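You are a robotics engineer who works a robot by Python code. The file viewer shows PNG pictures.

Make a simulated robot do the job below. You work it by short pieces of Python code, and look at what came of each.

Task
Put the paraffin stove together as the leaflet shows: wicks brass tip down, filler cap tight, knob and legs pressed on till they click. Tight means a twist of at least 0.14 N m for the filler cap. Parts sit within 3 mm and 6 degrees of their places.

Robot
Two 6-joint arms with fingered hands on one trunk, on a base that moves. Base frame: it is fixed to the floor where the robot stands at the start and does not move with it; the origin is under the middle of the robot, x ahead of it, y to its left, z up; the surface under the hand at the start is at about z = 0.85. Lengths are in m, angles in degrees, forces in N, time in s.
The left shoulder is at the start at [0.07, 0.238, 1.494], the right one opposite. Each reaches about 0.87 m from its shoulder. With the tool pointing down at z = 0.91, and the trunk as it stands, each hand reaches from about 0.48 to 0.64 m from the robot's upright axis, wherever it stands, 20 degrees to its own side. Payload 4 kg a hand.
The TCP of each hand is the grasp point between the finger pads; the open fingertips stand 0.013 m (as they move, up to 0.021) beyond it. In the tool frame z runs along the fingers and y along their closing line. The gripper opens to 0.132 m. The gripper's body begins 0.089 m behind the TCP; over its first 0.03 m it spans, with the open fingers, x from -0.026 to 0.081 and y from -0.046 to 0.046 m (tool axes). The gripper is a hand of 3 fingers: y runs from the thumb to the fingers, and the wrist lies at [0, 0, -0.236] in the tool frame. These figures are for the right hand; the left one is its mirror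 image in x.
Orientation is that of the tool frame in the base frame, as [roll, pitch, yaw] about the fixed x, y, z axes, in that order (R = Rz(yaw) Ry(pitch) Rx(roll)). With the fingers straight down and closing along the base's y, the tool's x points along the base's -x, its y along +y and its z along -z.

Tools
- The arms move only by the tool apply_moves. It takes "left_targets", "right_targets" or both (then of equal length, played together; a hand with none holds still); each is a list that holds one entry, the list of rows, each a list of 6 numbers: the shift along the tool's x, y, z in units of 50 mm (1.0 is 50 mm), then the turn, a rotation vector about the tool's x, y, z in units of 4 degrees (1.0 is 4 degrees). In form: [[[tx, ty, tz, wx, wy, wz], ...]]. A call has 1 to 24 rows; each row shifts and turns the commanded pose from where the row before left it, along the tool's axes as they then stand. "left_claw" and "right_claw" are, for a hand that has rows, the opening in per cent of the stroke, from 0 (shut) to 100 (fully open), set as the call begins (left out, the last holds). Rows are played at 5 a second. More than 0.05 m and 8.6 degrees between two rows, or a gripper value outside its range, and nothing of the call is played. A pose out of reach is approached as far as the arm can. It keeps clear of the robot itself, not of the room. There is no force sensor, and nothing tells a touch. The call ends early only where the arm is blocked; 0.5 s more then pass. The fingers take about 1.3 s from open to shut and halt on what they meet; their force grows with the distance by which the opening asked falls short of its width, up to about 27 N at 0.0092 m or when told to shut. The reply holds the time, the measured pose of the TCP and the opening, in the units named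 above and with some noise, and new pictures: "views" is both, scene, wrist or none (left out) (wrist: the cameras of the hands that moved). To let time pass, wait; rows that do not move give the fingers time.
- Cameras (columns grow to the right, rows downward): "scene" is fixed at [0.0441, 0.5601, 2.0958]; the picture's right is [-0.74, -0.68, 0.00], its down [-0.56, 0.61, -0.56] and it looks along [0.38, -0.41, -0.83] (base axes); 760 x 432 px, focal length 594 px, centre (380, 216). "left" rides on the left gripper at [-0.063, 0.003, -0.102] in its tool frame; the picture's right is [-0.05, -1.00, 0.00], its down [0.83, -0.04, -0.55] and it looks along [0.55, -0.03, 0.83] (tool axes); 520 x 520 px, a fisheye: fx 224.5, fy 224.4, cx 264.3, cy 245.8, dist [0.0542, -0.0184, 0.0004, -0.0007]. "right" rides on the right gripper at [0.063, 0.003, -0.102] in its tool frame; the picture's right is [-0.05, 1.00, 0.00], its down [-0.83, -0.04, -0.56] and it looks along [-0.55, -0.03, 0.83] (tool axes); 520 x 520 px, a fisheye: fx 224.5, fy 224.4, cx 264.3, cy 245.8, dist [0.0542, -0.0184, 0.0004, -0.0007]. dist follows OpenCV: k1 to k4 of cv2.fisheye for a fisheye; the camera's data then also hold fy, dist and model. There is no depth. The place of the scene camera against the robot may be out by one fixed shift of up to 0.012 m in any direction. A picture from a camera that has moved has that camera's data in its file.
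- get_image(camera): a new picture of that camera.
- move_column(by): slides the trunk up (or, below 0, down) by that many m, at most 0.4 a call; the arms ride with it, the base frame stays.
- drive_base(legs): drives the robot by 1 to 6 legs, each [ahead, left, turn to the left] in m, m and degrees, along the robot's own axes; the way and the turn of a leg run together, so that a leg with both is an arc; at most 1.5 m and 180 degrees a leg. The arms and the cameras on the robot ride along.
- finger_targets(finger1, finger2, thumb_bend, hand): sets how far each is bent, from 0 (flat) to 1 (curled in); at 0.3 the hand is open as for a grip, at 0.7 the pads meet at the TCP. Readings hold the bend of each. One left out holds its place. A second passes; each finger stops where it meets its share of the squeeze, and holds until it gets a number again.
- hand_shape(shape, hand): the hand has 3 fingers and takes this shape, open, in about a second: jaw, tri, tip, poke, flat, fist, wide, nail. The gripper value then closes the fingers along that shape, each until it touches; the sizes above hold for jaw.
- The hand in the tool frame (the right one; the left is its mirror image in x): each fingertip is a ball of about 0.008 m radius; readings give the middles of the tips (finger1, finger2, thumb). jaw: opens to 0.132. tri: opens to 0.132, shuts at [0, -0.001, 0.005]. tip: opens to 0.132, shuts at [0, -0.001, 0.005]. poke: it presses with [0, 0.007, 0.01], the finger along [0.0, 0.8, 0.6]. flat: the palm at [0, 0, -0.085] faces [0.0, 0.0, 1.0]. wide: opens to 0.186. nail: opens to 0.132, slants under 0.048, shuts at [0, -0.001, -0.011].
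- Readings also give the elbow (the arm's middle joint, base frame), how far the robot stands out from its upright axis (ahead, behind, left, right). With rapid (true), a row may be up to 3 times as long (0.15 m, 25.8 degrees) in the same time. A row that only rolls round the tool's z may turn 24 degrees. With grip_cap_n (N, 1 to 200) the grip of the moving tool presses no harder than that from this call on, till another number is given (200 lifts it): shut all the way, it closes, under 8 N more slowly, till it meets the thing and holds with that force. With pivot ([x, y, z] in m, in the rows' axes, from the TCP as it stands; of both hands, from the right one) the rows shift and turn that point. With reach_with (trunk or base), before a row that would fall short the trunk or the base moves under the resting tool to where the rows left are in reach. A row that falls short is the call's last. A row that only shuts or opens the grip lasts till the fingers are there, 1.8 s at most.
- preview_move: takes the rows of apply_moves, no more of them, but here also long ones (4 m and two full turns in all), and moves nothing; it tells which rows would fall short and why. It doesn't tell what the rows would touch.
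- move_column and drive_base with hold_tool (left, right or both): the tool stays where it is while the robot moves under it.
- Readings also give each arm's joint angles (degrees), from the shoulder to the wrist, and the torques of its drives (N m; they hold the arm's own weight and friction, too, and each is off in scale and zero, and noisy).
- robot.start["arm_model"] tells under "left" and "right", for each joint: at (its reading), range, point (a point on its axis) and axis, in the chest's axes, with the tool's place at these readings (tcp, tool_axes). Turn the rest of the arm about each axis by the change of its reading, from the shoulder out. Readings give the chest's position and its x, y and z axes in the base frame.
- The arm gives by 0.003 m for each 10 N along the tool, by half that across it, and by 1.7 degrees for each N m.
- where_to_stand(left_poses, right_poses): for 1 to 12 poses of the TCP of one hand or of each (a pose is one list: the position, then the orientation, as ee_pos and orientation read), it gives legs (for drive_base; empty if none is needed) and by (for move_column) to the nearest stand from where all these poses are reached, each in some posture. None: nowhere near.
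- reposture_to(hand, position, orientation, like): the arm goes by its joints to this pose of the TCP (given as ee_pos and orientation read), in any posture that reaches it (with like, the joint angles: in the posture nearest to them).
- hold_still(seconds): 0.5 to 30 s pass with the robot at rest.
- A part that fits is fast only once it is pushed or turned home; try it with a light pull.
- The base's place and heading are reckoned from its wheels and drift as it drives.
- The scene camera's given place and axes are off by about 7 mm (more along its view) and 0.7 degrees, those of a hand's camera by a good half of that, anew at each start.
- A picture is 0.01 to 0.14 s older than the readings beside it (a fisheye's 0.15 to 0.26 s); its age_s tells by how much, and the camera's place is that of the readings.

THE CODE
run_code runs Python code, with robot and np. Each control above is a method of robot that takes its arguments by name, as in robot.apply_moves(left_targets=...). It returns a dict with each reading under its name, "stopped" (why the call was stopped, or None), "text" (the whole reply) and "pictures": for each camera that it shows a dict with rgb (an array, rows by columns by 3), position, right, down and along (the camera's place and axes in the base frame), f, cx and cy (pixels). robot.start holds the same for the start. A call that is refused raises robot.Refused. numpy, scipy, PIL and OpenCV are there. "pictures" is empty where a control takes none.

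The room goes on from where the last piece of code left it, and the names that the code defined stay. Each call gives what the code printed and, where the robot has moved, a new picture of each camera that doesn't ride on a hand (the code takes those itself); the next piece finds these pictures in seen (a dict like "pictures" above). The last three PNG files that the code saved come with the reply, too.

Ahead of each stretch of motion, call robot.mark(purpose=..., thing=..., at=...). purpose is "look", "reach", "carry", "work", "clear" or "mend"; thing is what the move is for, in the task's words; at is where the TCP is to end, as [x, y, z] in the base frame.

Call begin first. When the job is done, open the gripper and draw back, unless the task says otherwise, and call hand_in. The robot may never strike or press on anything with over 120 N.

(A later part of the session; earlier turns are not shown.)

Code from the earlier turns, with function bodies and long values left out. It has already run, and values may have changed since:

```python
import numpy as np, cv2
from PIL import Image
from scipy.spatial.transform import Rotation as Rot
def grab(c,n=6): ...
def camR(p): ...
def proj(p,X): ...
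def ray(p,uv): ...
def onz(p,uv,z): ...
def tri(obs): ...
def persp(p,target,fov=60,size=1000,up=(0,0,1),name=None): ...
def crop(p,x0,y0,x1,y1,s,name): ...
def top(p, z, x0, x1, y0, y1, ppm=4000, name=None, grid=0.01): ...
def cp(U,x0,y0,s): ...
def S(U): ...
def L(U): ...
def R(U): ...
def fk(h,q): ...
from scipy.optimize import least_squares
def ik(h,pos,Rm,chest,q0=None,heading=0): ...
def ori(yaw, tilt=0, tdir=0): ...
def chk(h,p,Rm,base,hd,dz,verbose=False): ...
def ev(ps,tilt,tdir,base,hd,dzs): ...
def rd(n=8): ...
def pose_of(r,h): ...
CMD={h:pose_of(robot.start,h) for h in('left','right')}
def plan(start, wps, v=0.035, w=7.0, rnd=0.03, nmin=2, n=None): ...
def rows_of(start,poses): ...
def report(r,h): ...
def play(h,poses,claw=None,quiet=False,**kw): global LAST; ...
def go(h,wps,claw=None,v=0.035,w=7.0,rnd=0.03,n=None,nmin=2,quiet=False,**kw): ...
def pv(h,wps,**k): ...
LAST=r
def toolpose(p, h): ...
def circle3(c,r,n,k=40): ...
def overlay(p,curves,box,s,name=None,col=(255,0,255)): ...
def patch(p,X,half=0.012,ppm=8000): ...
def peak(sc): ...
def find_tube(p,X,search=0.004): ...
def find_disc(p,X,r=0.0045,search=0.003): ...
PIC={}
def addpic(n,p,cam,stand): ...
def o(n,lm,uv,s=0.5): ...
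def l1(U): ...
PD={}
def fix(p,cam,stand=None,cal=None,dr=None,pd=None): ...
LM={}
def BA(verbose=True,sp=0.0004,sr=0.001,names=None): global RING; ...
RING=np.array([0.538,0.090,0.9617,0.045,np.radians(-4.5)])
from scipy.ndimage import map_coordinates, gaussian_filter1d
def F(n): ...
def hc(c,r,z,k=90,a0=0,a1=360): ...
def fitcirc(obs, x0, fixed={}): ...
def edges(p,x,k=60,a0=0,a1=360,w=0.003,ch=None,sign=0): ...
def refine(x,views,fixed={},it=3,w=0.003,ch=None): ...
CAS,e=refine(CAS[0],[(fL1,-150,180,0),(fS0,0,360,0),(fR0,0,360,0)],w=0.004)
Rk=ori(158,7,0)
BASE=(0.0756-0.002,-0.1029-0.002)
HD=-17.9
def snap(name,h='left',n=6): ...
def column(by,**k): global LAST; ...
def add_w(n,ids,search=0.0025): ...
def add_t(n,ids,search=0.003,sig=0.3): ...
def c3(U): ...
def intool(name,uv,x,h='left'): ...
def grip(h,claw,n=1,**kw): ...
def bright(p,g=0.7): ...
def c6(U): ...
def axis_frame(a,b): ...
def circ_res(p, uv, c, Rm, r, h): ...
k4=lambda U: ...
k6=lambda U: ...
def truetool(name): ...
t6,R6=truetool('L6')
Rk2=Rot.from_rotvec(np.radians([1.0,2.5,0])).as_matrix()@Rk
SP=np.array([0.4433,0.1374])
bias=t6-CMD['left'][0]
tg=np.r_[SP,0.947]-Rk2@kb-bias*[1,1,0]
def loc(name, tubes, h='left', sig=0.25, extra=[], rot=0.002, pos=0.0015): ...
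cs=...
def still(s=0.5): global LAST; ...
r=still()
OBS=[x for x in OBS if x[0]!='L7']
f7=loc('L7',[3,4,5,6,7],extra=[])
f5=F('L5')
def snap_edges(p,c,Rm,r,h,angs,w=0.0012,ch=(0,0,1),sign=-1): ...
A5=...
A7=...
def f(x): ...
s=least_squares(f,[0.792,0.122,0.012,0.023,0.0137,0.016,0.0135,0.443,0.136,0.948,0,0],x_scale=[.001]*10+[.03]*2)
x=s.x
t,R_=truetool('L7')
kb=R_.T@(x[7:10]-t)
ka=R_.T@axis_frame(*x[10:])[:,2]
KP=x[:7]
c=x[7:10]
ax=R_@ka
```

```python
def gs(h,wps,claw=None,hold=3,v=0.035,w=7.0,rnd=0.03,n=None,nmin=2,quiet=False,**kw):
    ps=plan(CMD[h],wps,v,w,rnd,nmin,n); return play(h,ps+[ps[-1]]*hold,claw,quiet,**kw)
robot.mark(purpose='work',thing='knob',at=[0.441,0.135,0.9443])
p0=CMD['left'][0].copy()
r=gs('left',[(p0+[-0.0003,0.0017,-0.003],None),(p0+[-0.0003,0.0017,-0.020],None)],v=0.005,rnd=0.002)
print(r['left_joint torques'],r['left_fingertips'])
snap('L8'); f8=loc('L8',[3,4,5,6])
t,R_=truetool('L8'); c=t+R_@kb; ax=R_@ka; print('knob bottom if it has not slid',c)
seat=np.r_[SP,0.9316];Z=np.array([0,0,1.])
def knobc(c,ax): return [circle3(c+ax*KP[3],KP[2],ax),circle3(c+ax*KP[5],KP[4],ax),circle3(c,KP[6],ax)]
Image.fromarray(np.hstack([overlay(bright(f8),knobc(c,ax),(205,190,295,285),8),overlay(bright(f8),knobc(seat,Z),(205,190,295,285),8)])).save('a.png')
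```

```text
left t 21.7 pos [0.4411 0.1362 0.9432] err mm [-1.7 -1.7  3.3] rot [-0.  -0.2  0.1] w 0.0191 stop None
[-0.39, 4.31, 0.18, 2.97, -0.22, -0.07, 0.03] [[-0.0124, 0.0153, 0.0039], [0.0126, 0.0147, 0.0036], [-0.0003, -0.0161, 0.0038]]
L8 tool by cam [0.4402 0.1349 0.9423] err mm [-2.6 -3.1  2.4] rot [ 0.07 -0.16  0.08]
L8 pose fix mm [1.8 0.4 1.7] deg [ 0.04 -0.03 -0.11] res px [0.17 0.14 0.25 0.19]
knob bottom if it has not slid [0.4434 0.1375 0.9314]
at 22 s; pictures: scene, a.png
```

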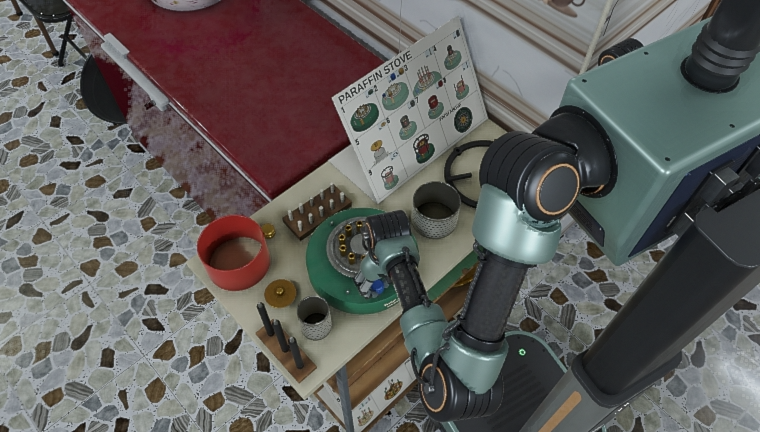

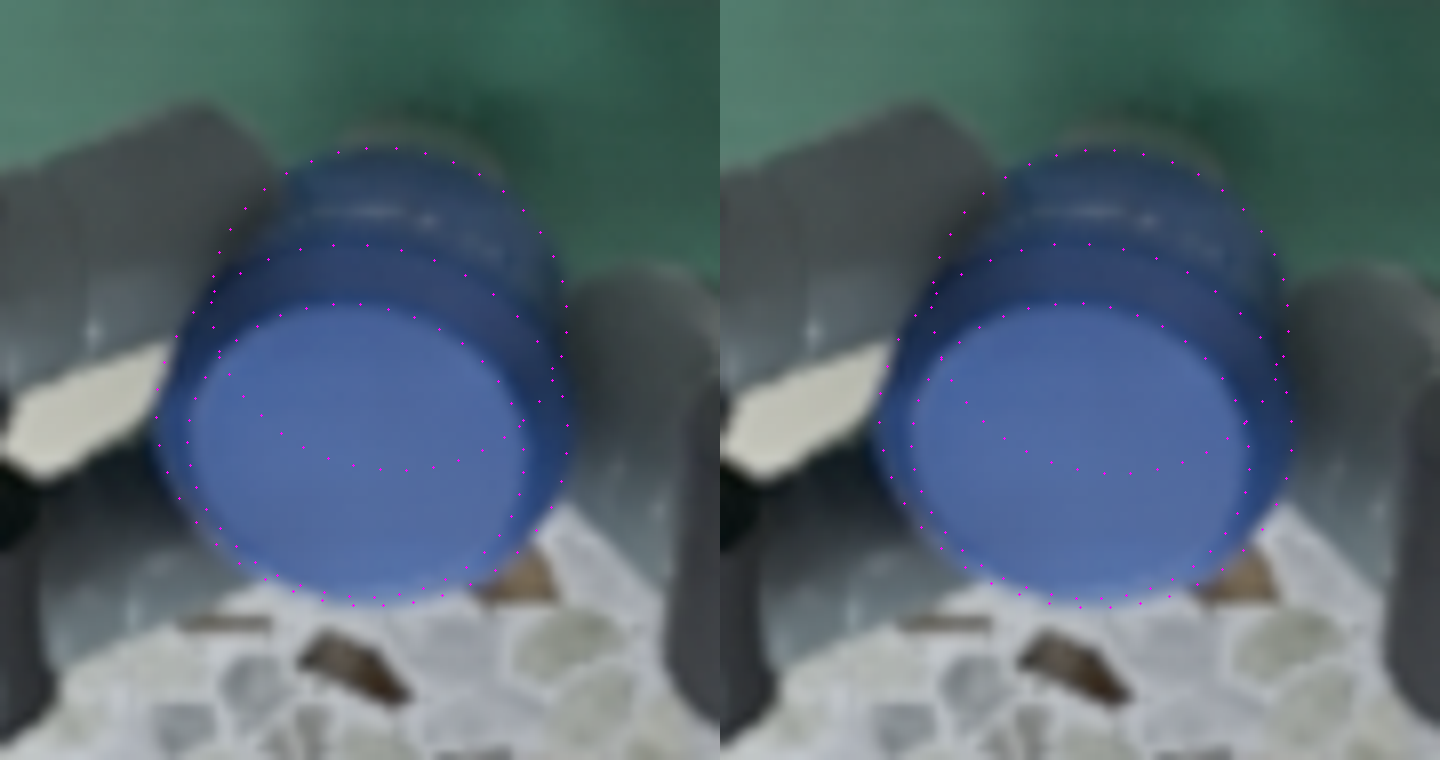

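```python
p1=CMD['left'][0].copy()
r=gs('left',[(p1+[0,0,-0.007],None)],n=3,hold=2)
print(r['left_joint torques'],r['left_fingertips'])
snap('L9'); f9=loc('L9',[3,4,5,6]); t,R_=truetool('L9'); print('pressed: tool',t)
r=gs('left',[(p1+[0,0,0.0058],None)],n=3,hold=3)
print(r['left_joint torques'],r['left_fingertips'])
snap('L10'); f10=loc('L10',[3,4,5,6]); t,R_=truetool('L10'); print('pulled: tool',t)
Image.fromarray(np.hstack([overlay(bright(f9),knobc(seat,Z),(205,190,295,285),8),overlay(bright(f10),knobc(seat,Z),(205,190,295,285),8)])).save('a.png')
```

```text
left t 22.8 pos [0.4414 0.1338 0.9425] err mm [-1.4 -4.1  9.6] rot [ 0.2 -0.5  0.1] w 0.0196 stop None
[-2.39, 1.7, 0.33, 0.32, 0.26, 0.22, 0.02] [[-0.0121, 0.0168, 0.0036], [0.0126, 0.0147, 0.0036], [-0.0012, -0.0149, 0.0029]]
L9 tool by cam [0.4409 0.1353 0.9414] err mm [-1.9 -2.6  8.5] rot [ 0.19 -0.54 -0.05]
L9 pose fix mm [ 1.1 -0.2  1.2] deg [ 0.02 -0.01 -0.14] res px [0.05 0.32 0.2  0.22]
pressed: tool [0.4421 0.1352 0.9426]
left t 24.1 pos [0.4412 0.1348 0.9462] err mm [-1.6 -3.1  0.5] rot [-0.1 -0.1  0.1] w 0.0185 stop None
[0.61, 5.48, 0.27, 5.18, -0.37, -0.1, 0.06] [[-0.0126, 0.0177, 0.0053], [0.0126, 0.0147, 0.0036], [-0.0004, -0.0164, 0.0028]]
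L10 tool by cam [0.4405 0.1356 0.9462] err mm [-2.3 -2.4  0.5] rot [ 0.   -0.04  0.21]
L10 pose fix mm [1.2 0.  1.4] deg [ 0.02 -0.02 -0.18] res px [0.13 0.21 0.14 0.19]
pulled: tool [0.4418 0.1358 0.9476]
at 24 s; pictures: scene, a.png
```

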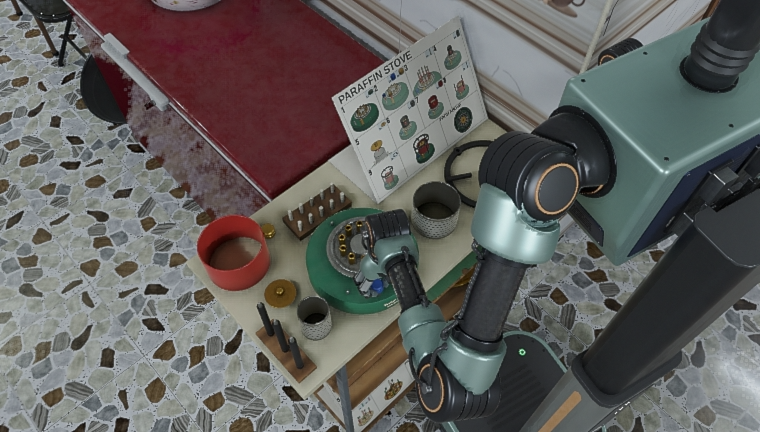

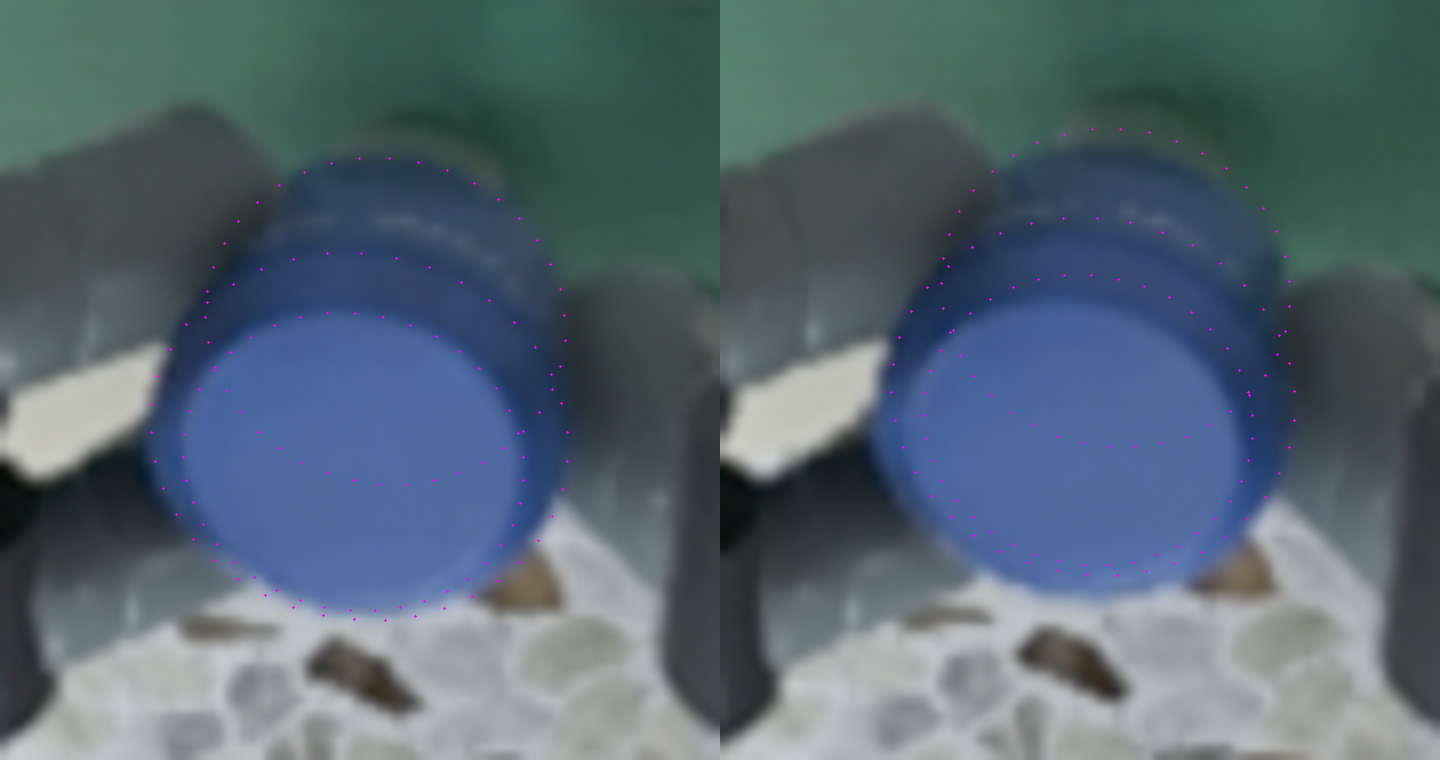

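```python
robot.mark(purpose='work',thing='knob',at=[0.441,0.135,0.942])
Rk3=Rot.from_rotvec(np.radians([1.2,0,0])).as_matrix()@Rk2
p2=p1+Rk2@kb-Rk3@kb
r=go('left',[(p2+[0,0,0.016],Rk3)],n=3)
r=gs('left',[(p2+[0,0,0.001],None)],n=4,hold=0)
r=gs('left',[(p2+[0,0,-0.014],None)],n=5,hold=3)
print(r['left_joint torques'],r['left_fingertips'])
snap('L11'); f11=loc('L11',[3,4,5,6]); t,R_=truetool('L11'); print('pressed: tool',t)
Image.fromarray(np.hstack([overlay(bright(f9),knobc(seat,Z),(205,190,295,285),8),overlay(bright(f11),knobc(seat,Z),(205,190,295,285),8)])).save('a.png')
```

```text
left t 25.0 pos [0.4418 0.1361 0.9571] err mm [-1.  -1.6  1.2] rot [-0.1 -0.   0. ] w 0.0183 stop None
left t 26.1 pos [0.4412 0.1348 0.9422] err mm [-1.6 -2.9  1.3] rot [-0.1 -0.   0. ] w 0.0187 stop None
left t 27.7 pos [0.442  0.1332 0.9402] err mm [-0.8 -4.5 14.3] rot [ 0.3 -0.7  0.1] w 0.0208 stop None
[-3.68, 0.77, 0.03, -3.1, 0.69, 0.34, 0.02] [[-0.0126, 0.0177, 0.0053], [0.0128, 0.0158, 0.0046], [0.0005, -0.0143, 0.0017]]
L11 tool by cam [0.4406 0.1343 0.9404] err mm [-2.1 -3.4 14.5] rot [ 0.3  -0.76 -0.09]
L11 pose fix mm [ 1.  -0.3  1. ] deg [ 0.03 -0.01 -0.08] res px [0.07 0.18 0.26 0.24]
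pressed: tool [0.4417 0.1341 0.9413]
at 28 s; pictures: scene, a.png
```

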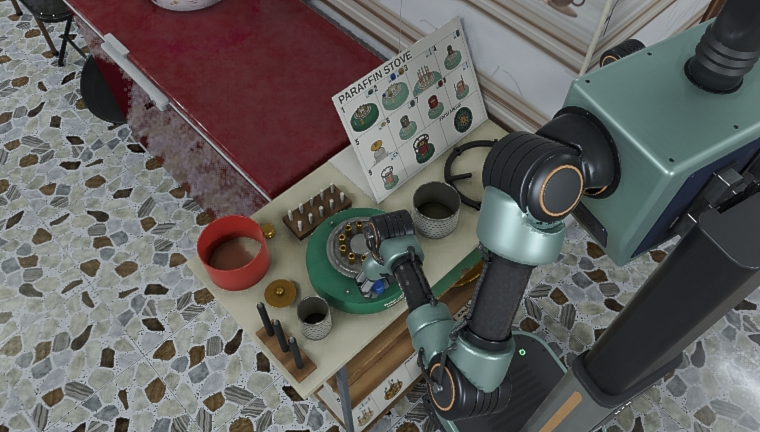

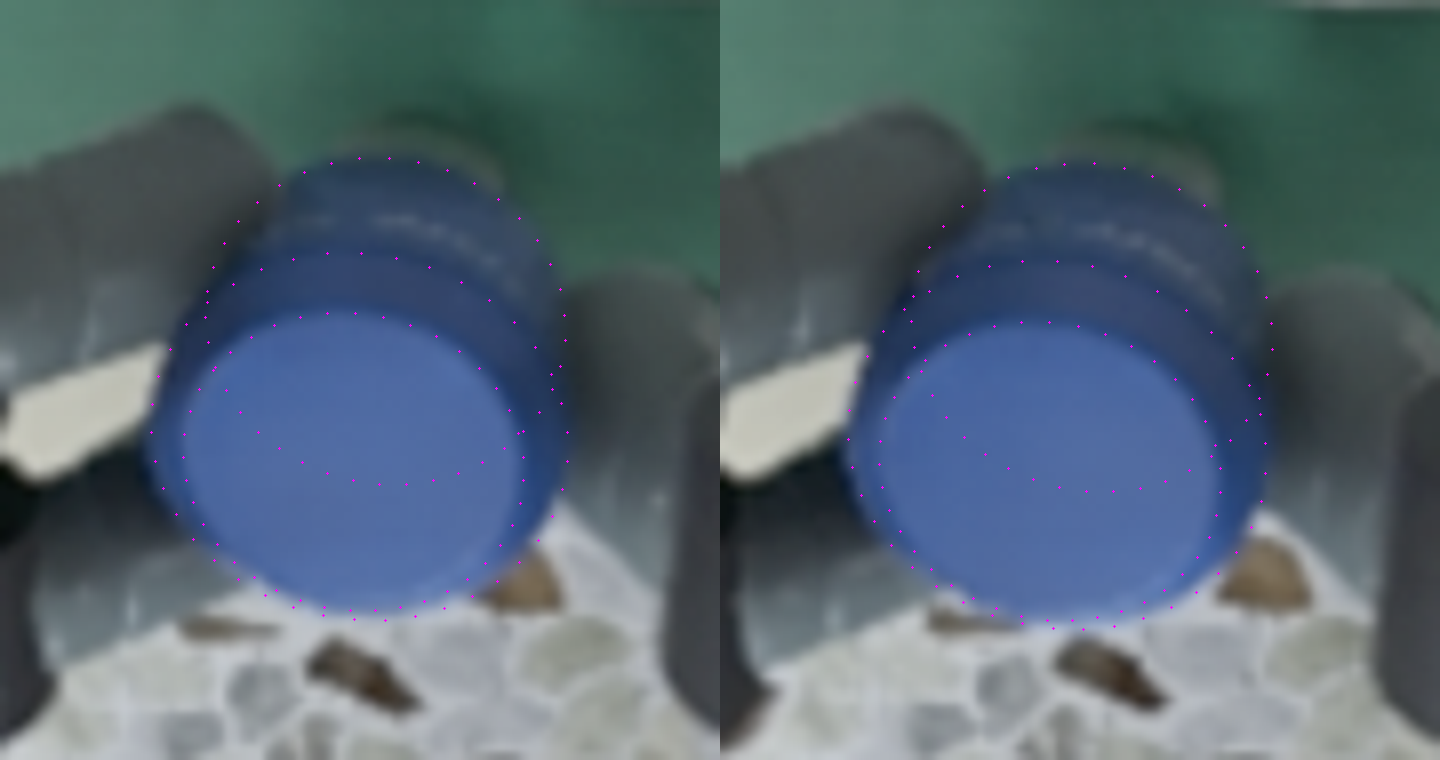

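```python
print(p2)
r=gs('left',[(np.r_[p2[:2],0.9442],None)],n=3,hold=3)
print(r['left_joint torques'],r['left_fingertips'])
snap('L12'); f12=loc('L12',[3,4,5,6]); t,R_=truetool('L12'); print('pulled: tool',t)
Image.fromarray(np.hstack([overlay(bright(f11),knobc(seat,Z),(205,190,295,285),8),overlay(bright(f12),knobc(seat,Z),(205,190,295,285),8)])).save('a.png')
```

```text
[0.4428 0.1377 0.9399]
left t 29.0 pos [0.4396 0.1349 0.9429] err mm [-3.2 -2.8 -1.3] rot [-0.3  0.3 -0. ] w 0.0187 stop None
[2.22, 6.29, 0.1, 6.05, -1.08, -0.1, 0.03] [[-0.0126, 0.0177, 0.0053], [0.011, 0.015, 0.0046], [-0.0003, -0.0154, 0.0034]]
L12 tool by cam [0.4406 0.1357 0.9438] err mm [-2.2 -2.  -0.4] rot [-0.17  0.32  0.1 ]
L12 pose fix mm [ 1.4 -0.5  0.6] deg [ 0.04 -0.02 -0.05] res px [0.16 0.03 0.23 0.24]
pulled: tool [0.442  0.1353 0.9445]
at 29 s; pictures: scene, a.png
```

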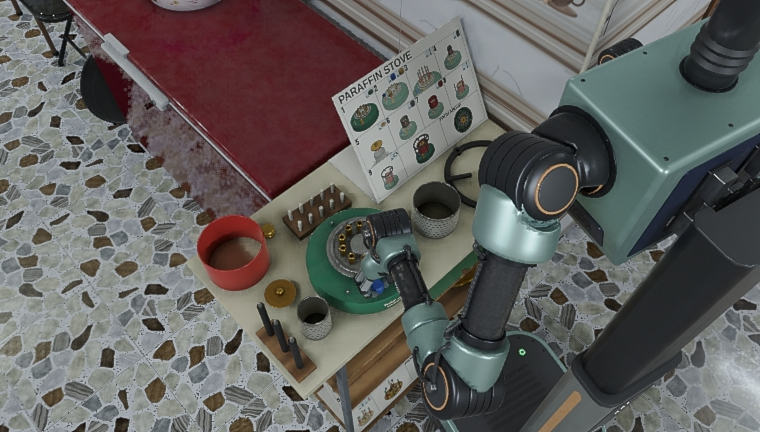

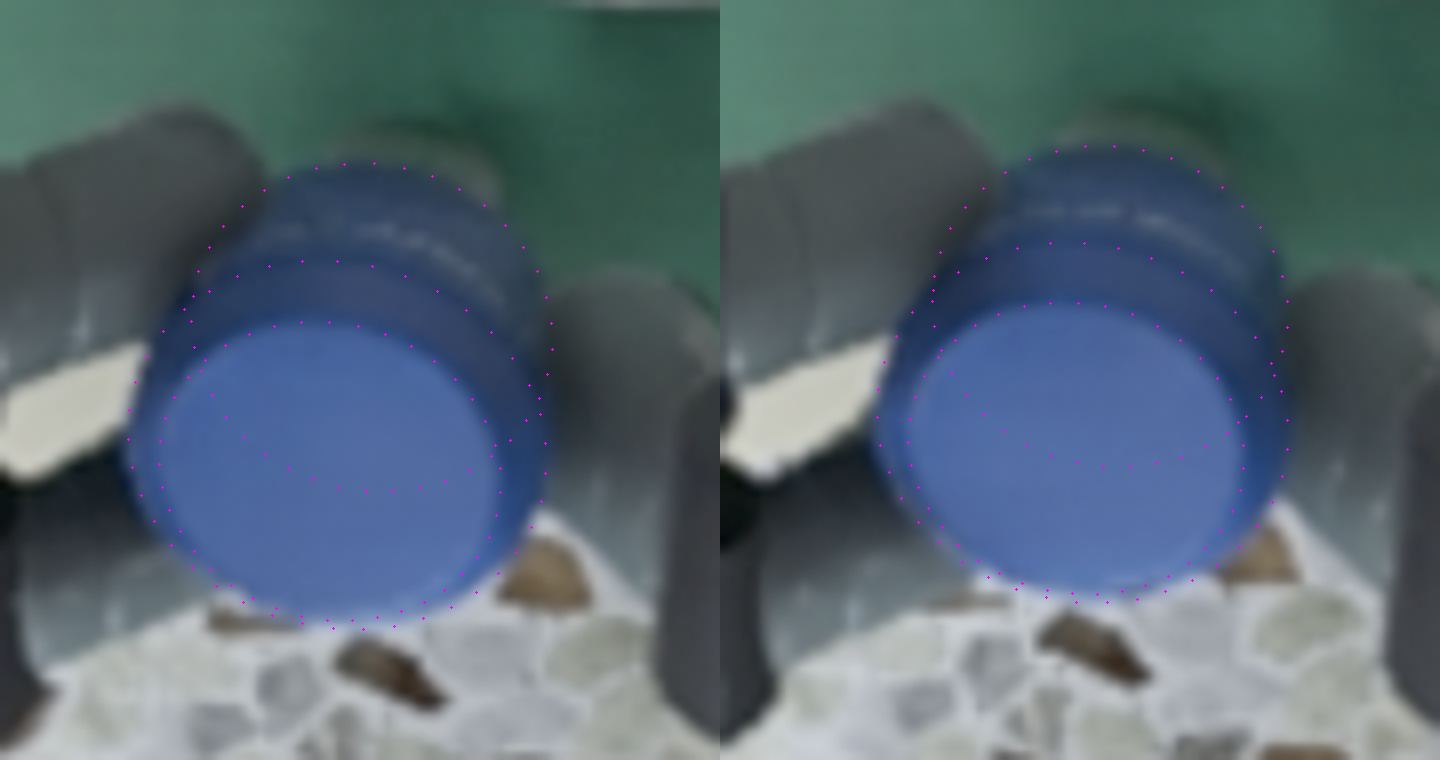

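```python
r=gs('left',[(np.r_[p2[:2],0.9458],None)],n=1,nmin=1,hold=3)
print(r['left_joint torques'],r['left_fingertips'])
snap('L13'); f13=loc('L13',[3,4,5,6]); t,R_=truetool('L13'); print('pulled: tool',t)
Image.fromarray(np.hstack([overlay(bright(f10),knobc(seat,Z),(205,190,295,285),8),overlay(bright(f13),knobc(seat,Z),(205,190,295,285),8)])).save('a.png')
```

```text
left t 29.9 pos [0.4411 0.1351 0.9485] err mm [-1.7 -2.6  2.7] rot [-0.1 -0.   0.1] w 0.0187 stop None
[0.91, 6.04, 0.39, 5.28, -0.78, -0.03, 0.01] [[-0.0126, 0.0177, 0.0053], [0.011, 0.015, 0.0046], [-0.0003, -0.0154, 0.0034]]
L13 tool by cam [0.4412 0.1355 0.9477] err mm [-1.6 -2.2  1.9] rot [-0.09  0.06  0.16]
L13 pose fix mm [0.8 0.3 0.7] deg [-0.01  0.   -0.18] res px [0.16 0.34 0.02 0.23]
pulled: tool [0.4421 0.1359 0.9484]
at 30 s; pictures: scene, a.png
```

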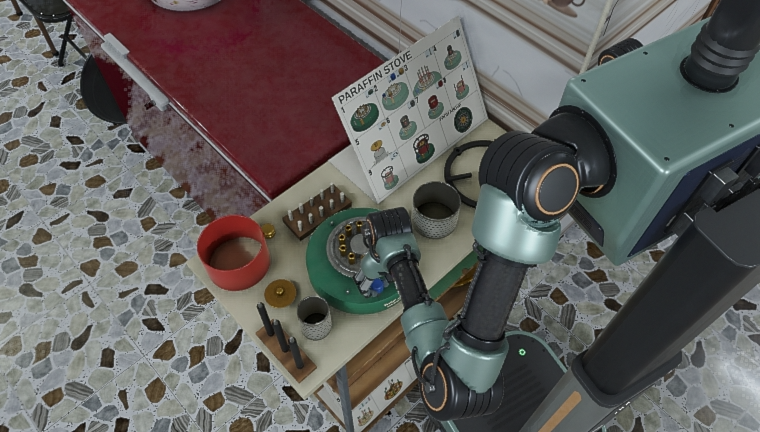

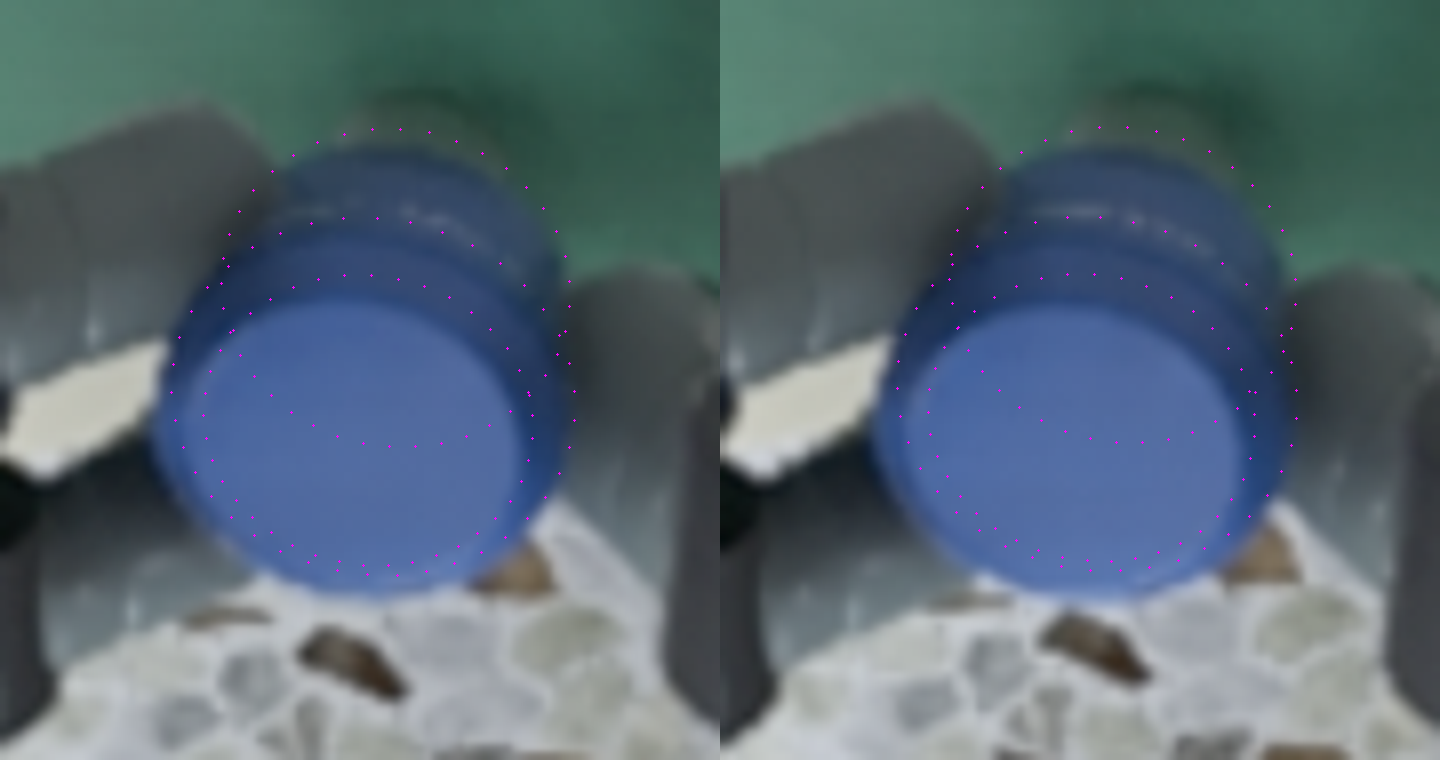

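```python
robot.mark(purpose='work',thing='knob',at=[0.441,0.135,0.942])
r=go('left',[(p2+[0,0,0.016],Rk3)],n=2)
r=gs('left',[(p2+[0,0,0.001],None)],n=3,hold=0)
r=gs('left',[(p2+[0,0,-0.013],None)],n=4,hold=1)
print(r['left_joint torques'])
r=gs('left',[(np.r_[p2[:2],0.9434],None)],n=4,hold=3)
print(r['left_joint torques'],r['left_fingertips'])
snap('L14'); f14=loc('L14',[3,4,5,6]); t,R_=truetool('L14'); print('pulled: tool',t)
Image.fromarray(np.hstack([overlay(bright(f12),knobc(seat,Z),(205,190,295,285),8),overlay(bright(f14),knobc(seat,Z),(205,190,295,285),8)])).save('a.png')
```

```text
left t 30.8 pos [0.44   0.1365 0.9576] err mm [-2.8 -1.2  1.7] rot [-0.1 -0.   0. ] w 0.0187 stop None
left t 31.6 pos [0.4409 0.1351 0.9426] err mm [-1.9 -2.6  1.7] rot [-0.1 -0.   0. ] w 0.0187 stop None
left t 32.7 pos [0.441  0.1335 0.9398] err mm [-1.8 -4.2 12.9] rot [ 0.2 -0.8 -0.1] w 0.021 stop None
[-2.92, 1.53, 0.14, -2.2, 0.22, 0.57, 0.01]
left t 34.2 pos [0.4414 0.1349 0.9427] err mm [-1.4 -2.8 -0.7] rot [-0.2  0.   0.1] w 0.0194 stop None
[1.44, 6.36, 0.07, 4.92, -1.25, -0.3, -0.01] [[-0.0123, 0.017, 0.0047], [0.0128, 0.0149, 0.0036], [0.0007, -0.0161, 0.0033]]
L14 tool by cam [0.4409 0.1354 0.9414] err mm [-1.9 -2.3 -2. ] rot [-0.26  0.17  0.16]
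L14 pose fix mm [ 0.9 -0.4  2.5] deg [ 0.04 -0.02 -0.14] res px [0.17 0.07 0.15 0.34]
pulled: tool [0.4419 0.1352 0.9439]
at 34 s; pictures: scene, a.png
```

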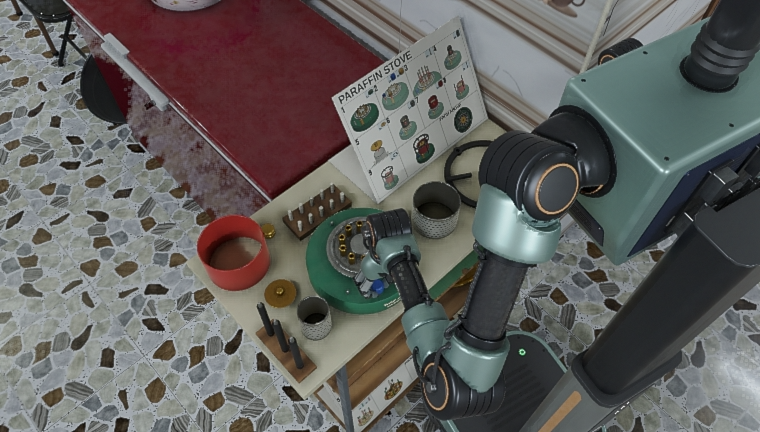

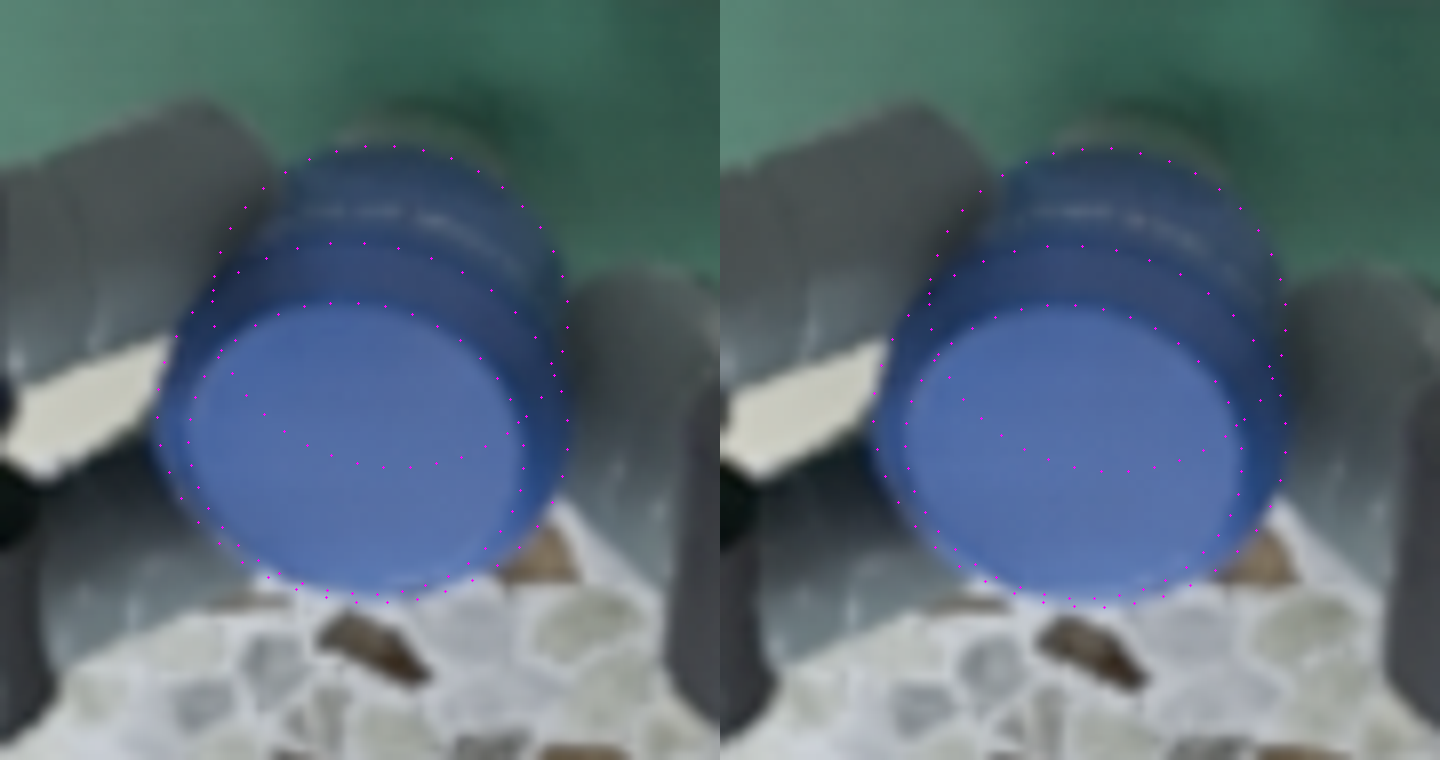

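```python
f1,f2,f3,f5=F('L1'),F('L2'),F('L3'),F('L5')
CP,e=refine([*LM['cap'][:2],0.0155,0.868],[(f2,120,300,-1),(f3,170,290,-1),(f1,-60,60,-1)],ch=[1,0.3,-1.3],w=0.003);print('cap',CP,e)
CA2,e=refine(CAS,[(f2,-30,60,0),(f1,-150,180,0)],w=0.003,fixed={3:0.9444});print('casing',CA2,e)
cs=[hc(CP,CP[2],CP[3],40),hc(CP,CP[2],0.85,40),hc(CP,0.013,0.872,30),hc(CAS,0.072,0.85,200),hc(CAS,0.072,0.9444,200)]
def around(p,X,half,s,cs=[],g=0.7):
    u=np.round(proj(p,np.array(X))).astype(int); u=np.clip(u,half,520-half); return overlay(bright(p,g),cs,(u[0]-half,u[1]-half,u[0]+half,u[1]+half),s)
X=[*CP[:2],0.86]
Image.fromarray(np.vstack([np.hstack([around(p,X,30,7,c) for p in (f1,f2,f3,f5)]) for c in ([],cs)])).save('a.png')
print(np.linalg.norm(CP[:2]-CAS[:2])-0.072,np.degrees(np.arctan2(*(CP[:2]-CAS[:2])[::-1])))
for yaw in (100,240):
    print(chk('left',[*CP[:2],0.87],ori(yaw),BASE,HD,-0.12),chk('left',[0.432,0.0644,0.955],ori(yaw),BASE,HD,0))
```

```text
cap [0.7664 0.1777 0.0167 0.8679] 0.38
casing [0.7555 0.2807 0.0705 0.9444] 0.6
0.031469890384439606 -84.82107072315104
(np.float64(19.251823167344625), array([ 40.4332,  24.6612,   0.    ,  39.2518,  18.6638, -82.968 ,   8.8851]), array([0.4571, 0.1622, 1.1731])) (np.float64(19.9475290283262), array([-23.5087,   9.7568,   0.    , 118.7735,   9.0358, -95.0525,  32.6032]), array([0.1377, 0.182 , 1.193 ]))
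(np.float64(19.336616733069555), array([ 40.386 ,  24.6548,   0.    ,  39.3366,  18.6713, -83.0021, 148.9152]), array([0.4569, 0.1622, 1.1729])) (np.float64(-1.5509665091629614), array([-23.4391,   9.2552,   0.    , 118.7365,   8.3606, -95.184 , 172.    ]), array([0.1371, 0.1793, 1.1924]))
at 34 s; pictures: a.png
```

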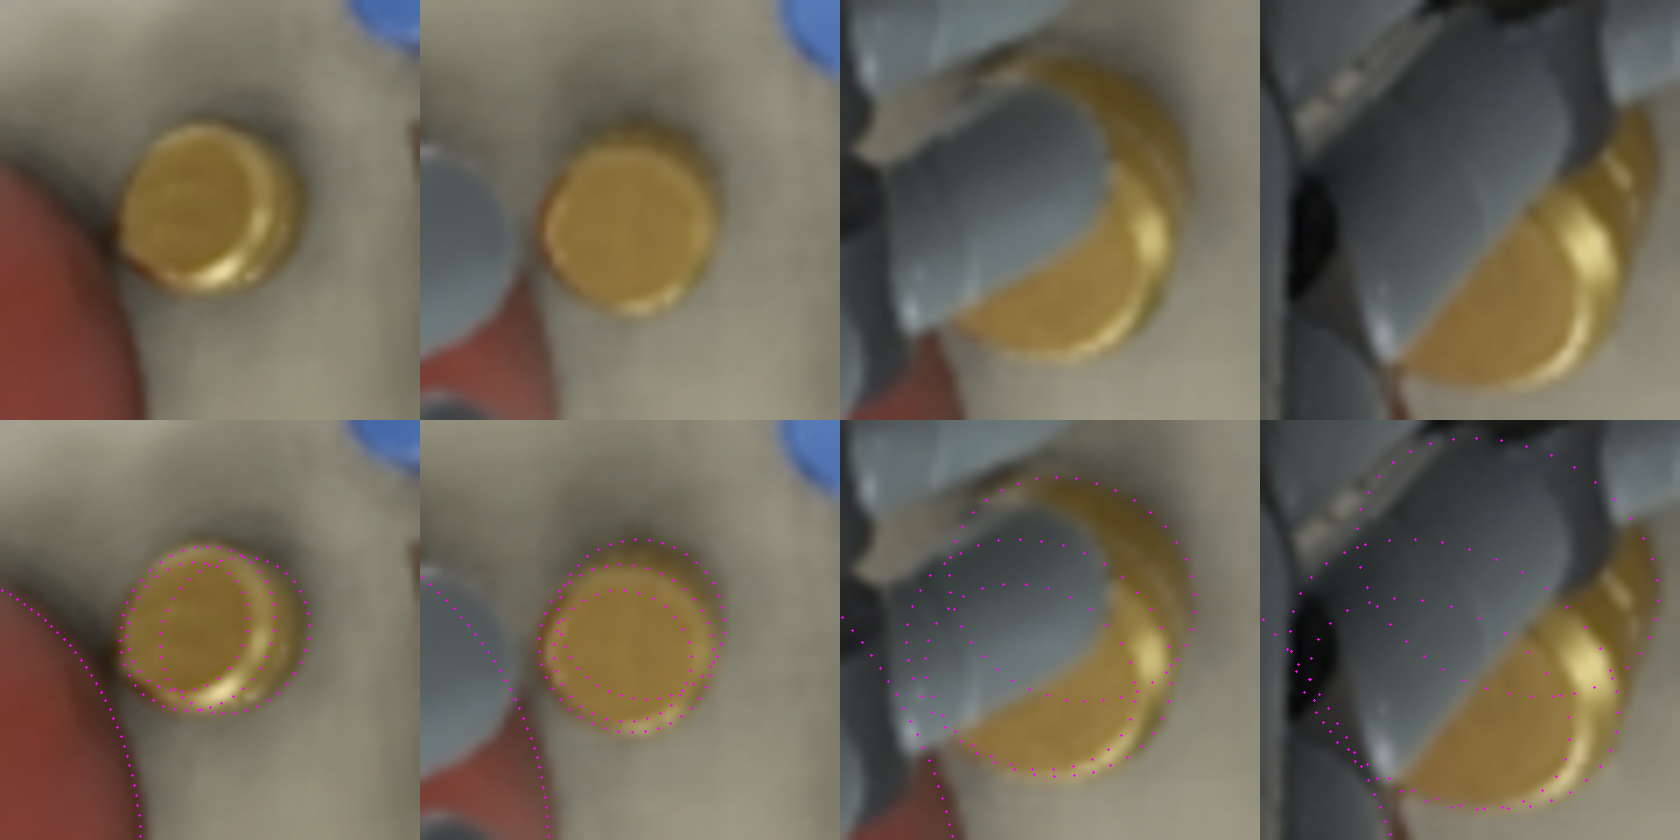

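```python
robot.mark(purpose='clear',thing='knob',at=[0.443,0.137,1.0])
r=play('left',[(CMD['left'][0]+[0,0,-0.0015],CMD['left'][1])]*3,claw=36)
print(r['left_fingertips'])
Rc=ori(95)
tgc=np.array([CP[0],CP[1],0.8645])-Rc@[0,0.0015,0.0055]
robot.mark(purpose='reach',thing='filler cap',at=tgc.tolist())
wp=[([0.4445,0.1377,1.005],Rk3),([0.62,0.16,1.02],ori(125,2,0)),([tgc[0]+0.0005,tgc[1]+0.001,1.02],Rc)]
pv('left',wp)
r=gs('left',wp,hold=2)
print(r['left_fingertips'],r['left_joint angles'])
f=snap('L15')
cs=[hc(CP,CP[2],CP[3],40),hc(CP,CP[2],0.85,40),hc(CAS,0.072,0.85,200),hc(CAS,0.072,0.9444,200)]+[hc(LM['W%d'%i],0.0045,0.9013,16) for i in range(10)]
_=overlay(f,cs,(60,20,460,340),4,'a.png')
```

```text
left t 35.3 pos [0.4409 0.1369 0.9408] err mm [-1.9 -0.8 -1.1] rot [ 0.  -0.2  0.1] w 0.0478 stop None
[[-0.012, 0.0309, 0.0046], [0.012, 0.03, 0.0049], [0.0, -0.0338, 0.0042]]
every row is in reach
left fingertips at the last pose, as now bent (base frame): [[0.796, 0.168, 1.016], [0.793, 0.192, 1.016], [0.731, 0.174, 1.017]]
left t 38.7 pos [0.7633 0.1764 1.0212] err mm [-2.1 -2.1  1.2] rot [-0.   0.1  0.1] w 0.0494 stop None
[[-0.012, 0.0309, 0.0046], [0.0118, 0.0319, 0.0056], [0.0003, -0.034, 0.0039]] [36.9, 26.3, 0.0, 51.0, 20.8, -90.9, 6.9]
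L15 tool by cam [0.7648 0.1775 1.0202] err mm [-0.7 -1.1  0.2] rot [ 0.06 -0.01  0.14]
at 39 s; pictures: scene, a.png
```

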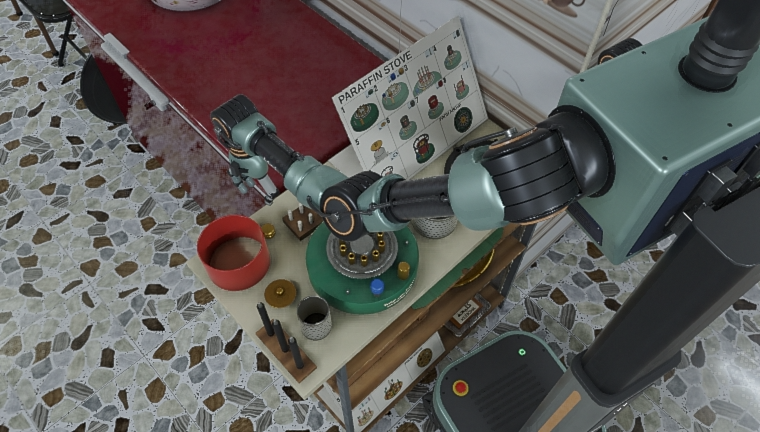

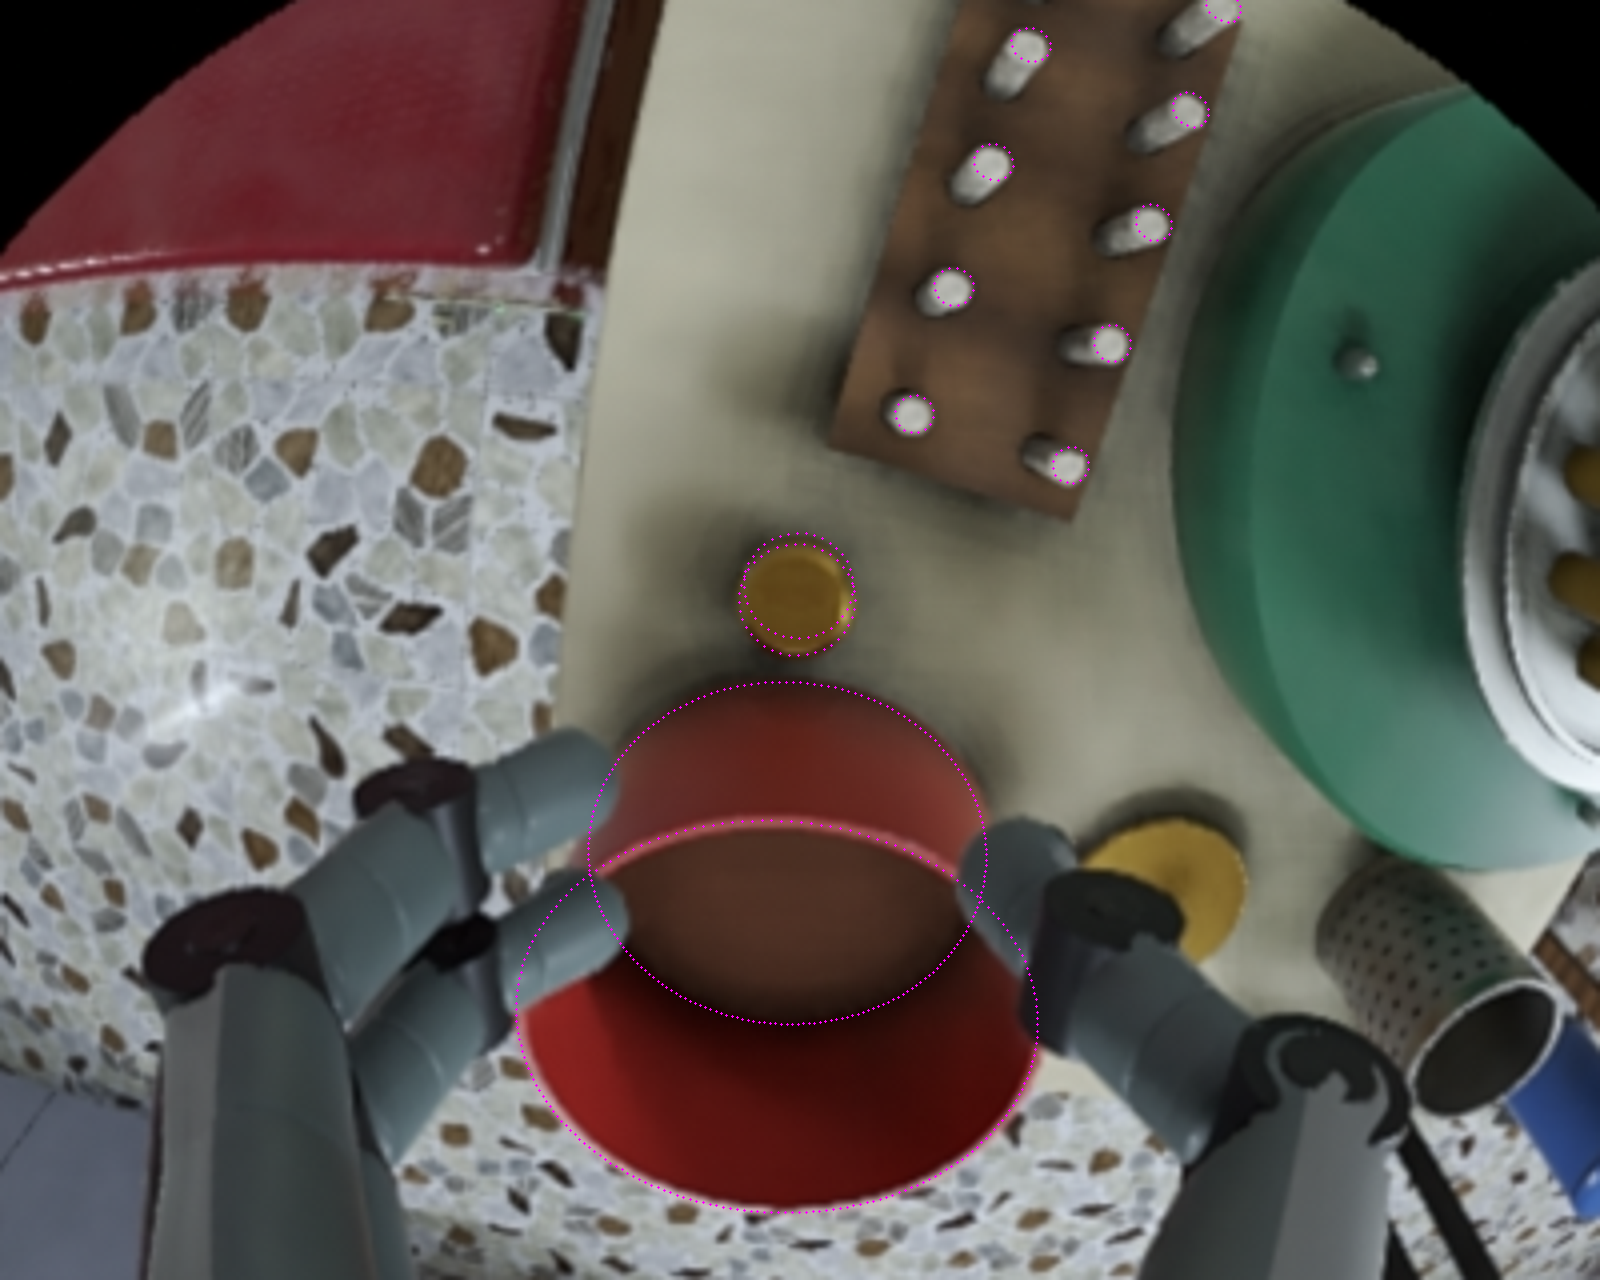

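```python
add_w('L15',[1,2,3,4,7,8,9]); o('L15','studA',cp((1362,364),60,20,4),0.7)
o('L7','neck',c6((1192,858)),0.3) if False else None
keep=['S0','L0','R0','L1','L2','L3','L6','L7','L15']
BA(sp=0.0008,sr=0.0012,names=keep)
CMD['left']=(CMD['left'][0]+[-0.0012,-0.0016,0.0007],CMD['left'][1])
r=column(-0.12)
r=gs('left',[(tgc,Rc)],v=0.015,hold=2)
f16=snap('L16')
r=grip('left',0,n=1); r=play('left',[CMD['left']]*2); print(r['left_fingertips'],r['left_bend'],r['left_joint torques'])
f17=snap('L17')
cs=[hc(CP,CP[2],CP[3],40),hc(CP,CP[2],0.85,40)]
Image.fromarray(np.hstack([overlay(bright(f16),cs,(205,190,305,290),8),overlay(bright(f17),cs,(205,190,305,290),8)])).save('a.png')
```

```text
left [ 5.2 -1.1 -3.7] [ 0.07 -0.08 -0.15] sd [0.4 0.5 1. ] [0.11 0.12 0.11]
right [-0.2 -3.5  3.2] [-0.19  0.09 -0.18] sd [1.6 1.7 1.4] [0.19 0.19 0.19]
scene [-4.9  3.6 14.6] [-0.14  0.15 -0.02] sd [5.3 5.4 4.6] [0.23 0.23 0.21]
drift {0: array([-0.0018,  0.0003,  0.003 ])} ring [ 0.5376  0.0852  0.9627  0.0449 -0.0672] sd [0.61 0.53 1.12 0.12 2.15] tip r 0.0082
{'S0': 0.18, 'L0': 0.18, 'R0': 0.21, 'L1': 0.14, 'L2': 0.16, 'L3': 0.1, 'L6': 0.13, 'L7': 0.14, 'L15': 0.11, 'tips': 0.49}
{'L0': [-0.0, 0.0, -0.4], 'R0': [-0.1, -0.0, -0.3], 'L1': [0.1, 0.3, 0.1], 'L2': [-0.0, -0.4, 0.6], 'L3': [0.3, -0.0, -0.7], 'L6': [-0.5, 0.3, 0.4], 'L7': [0.5, 0.2, -0.2], 'L15': [-0.4, -0.4, 0.5]}
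chest 1.4927 -> 1.374 [-0.82, 0.12]
left t 40.7 pos [0.7641 0.1762 0.9   ] err mm [-0.1 -0.7 -0.7] rot [-0.   0.   0.1] w 0.0494 stop None
left t 41.8 pos [0.7652 0.1788 0.8705] err mm [0.3 1.3 0.5] rot [-0.   0.1  0.1] w 0.0494 stop None
L16 tool by cam [0.7659 0.1777 0.8713] err mm [0.9 0.1 1.3] rot [0.12 0.05 0.26]
left t 43.3 pos [0.7653 0.179  0.8702] err mm [0.4 1.5 0.2] rot [-0.   0.1  0.1] w 0.0269 stop None
left t 44.2 pos [0.7652 0.1788 0.87  ] err mm [0.3 1.3 0. ] rot [-0.   0.1  0.1] w 0.0276 stop None
[[-0.0112, 0.0201, 0.0047], [0.0117, 0.0191, 0.004], [0.0001, -0.0212, 0.0029]] [0.63, 0.64, 0.61] [14.19, 5.93, 0.14, 5.17, -0.05, 0.03, 0.02]
L17 tool by cam [0.7659 0.1777 0.8708] err mm [0.9 0.1 0.8] rot [0.12 0.04 0.26]
at 44 s; pictures: scene, a.png
```

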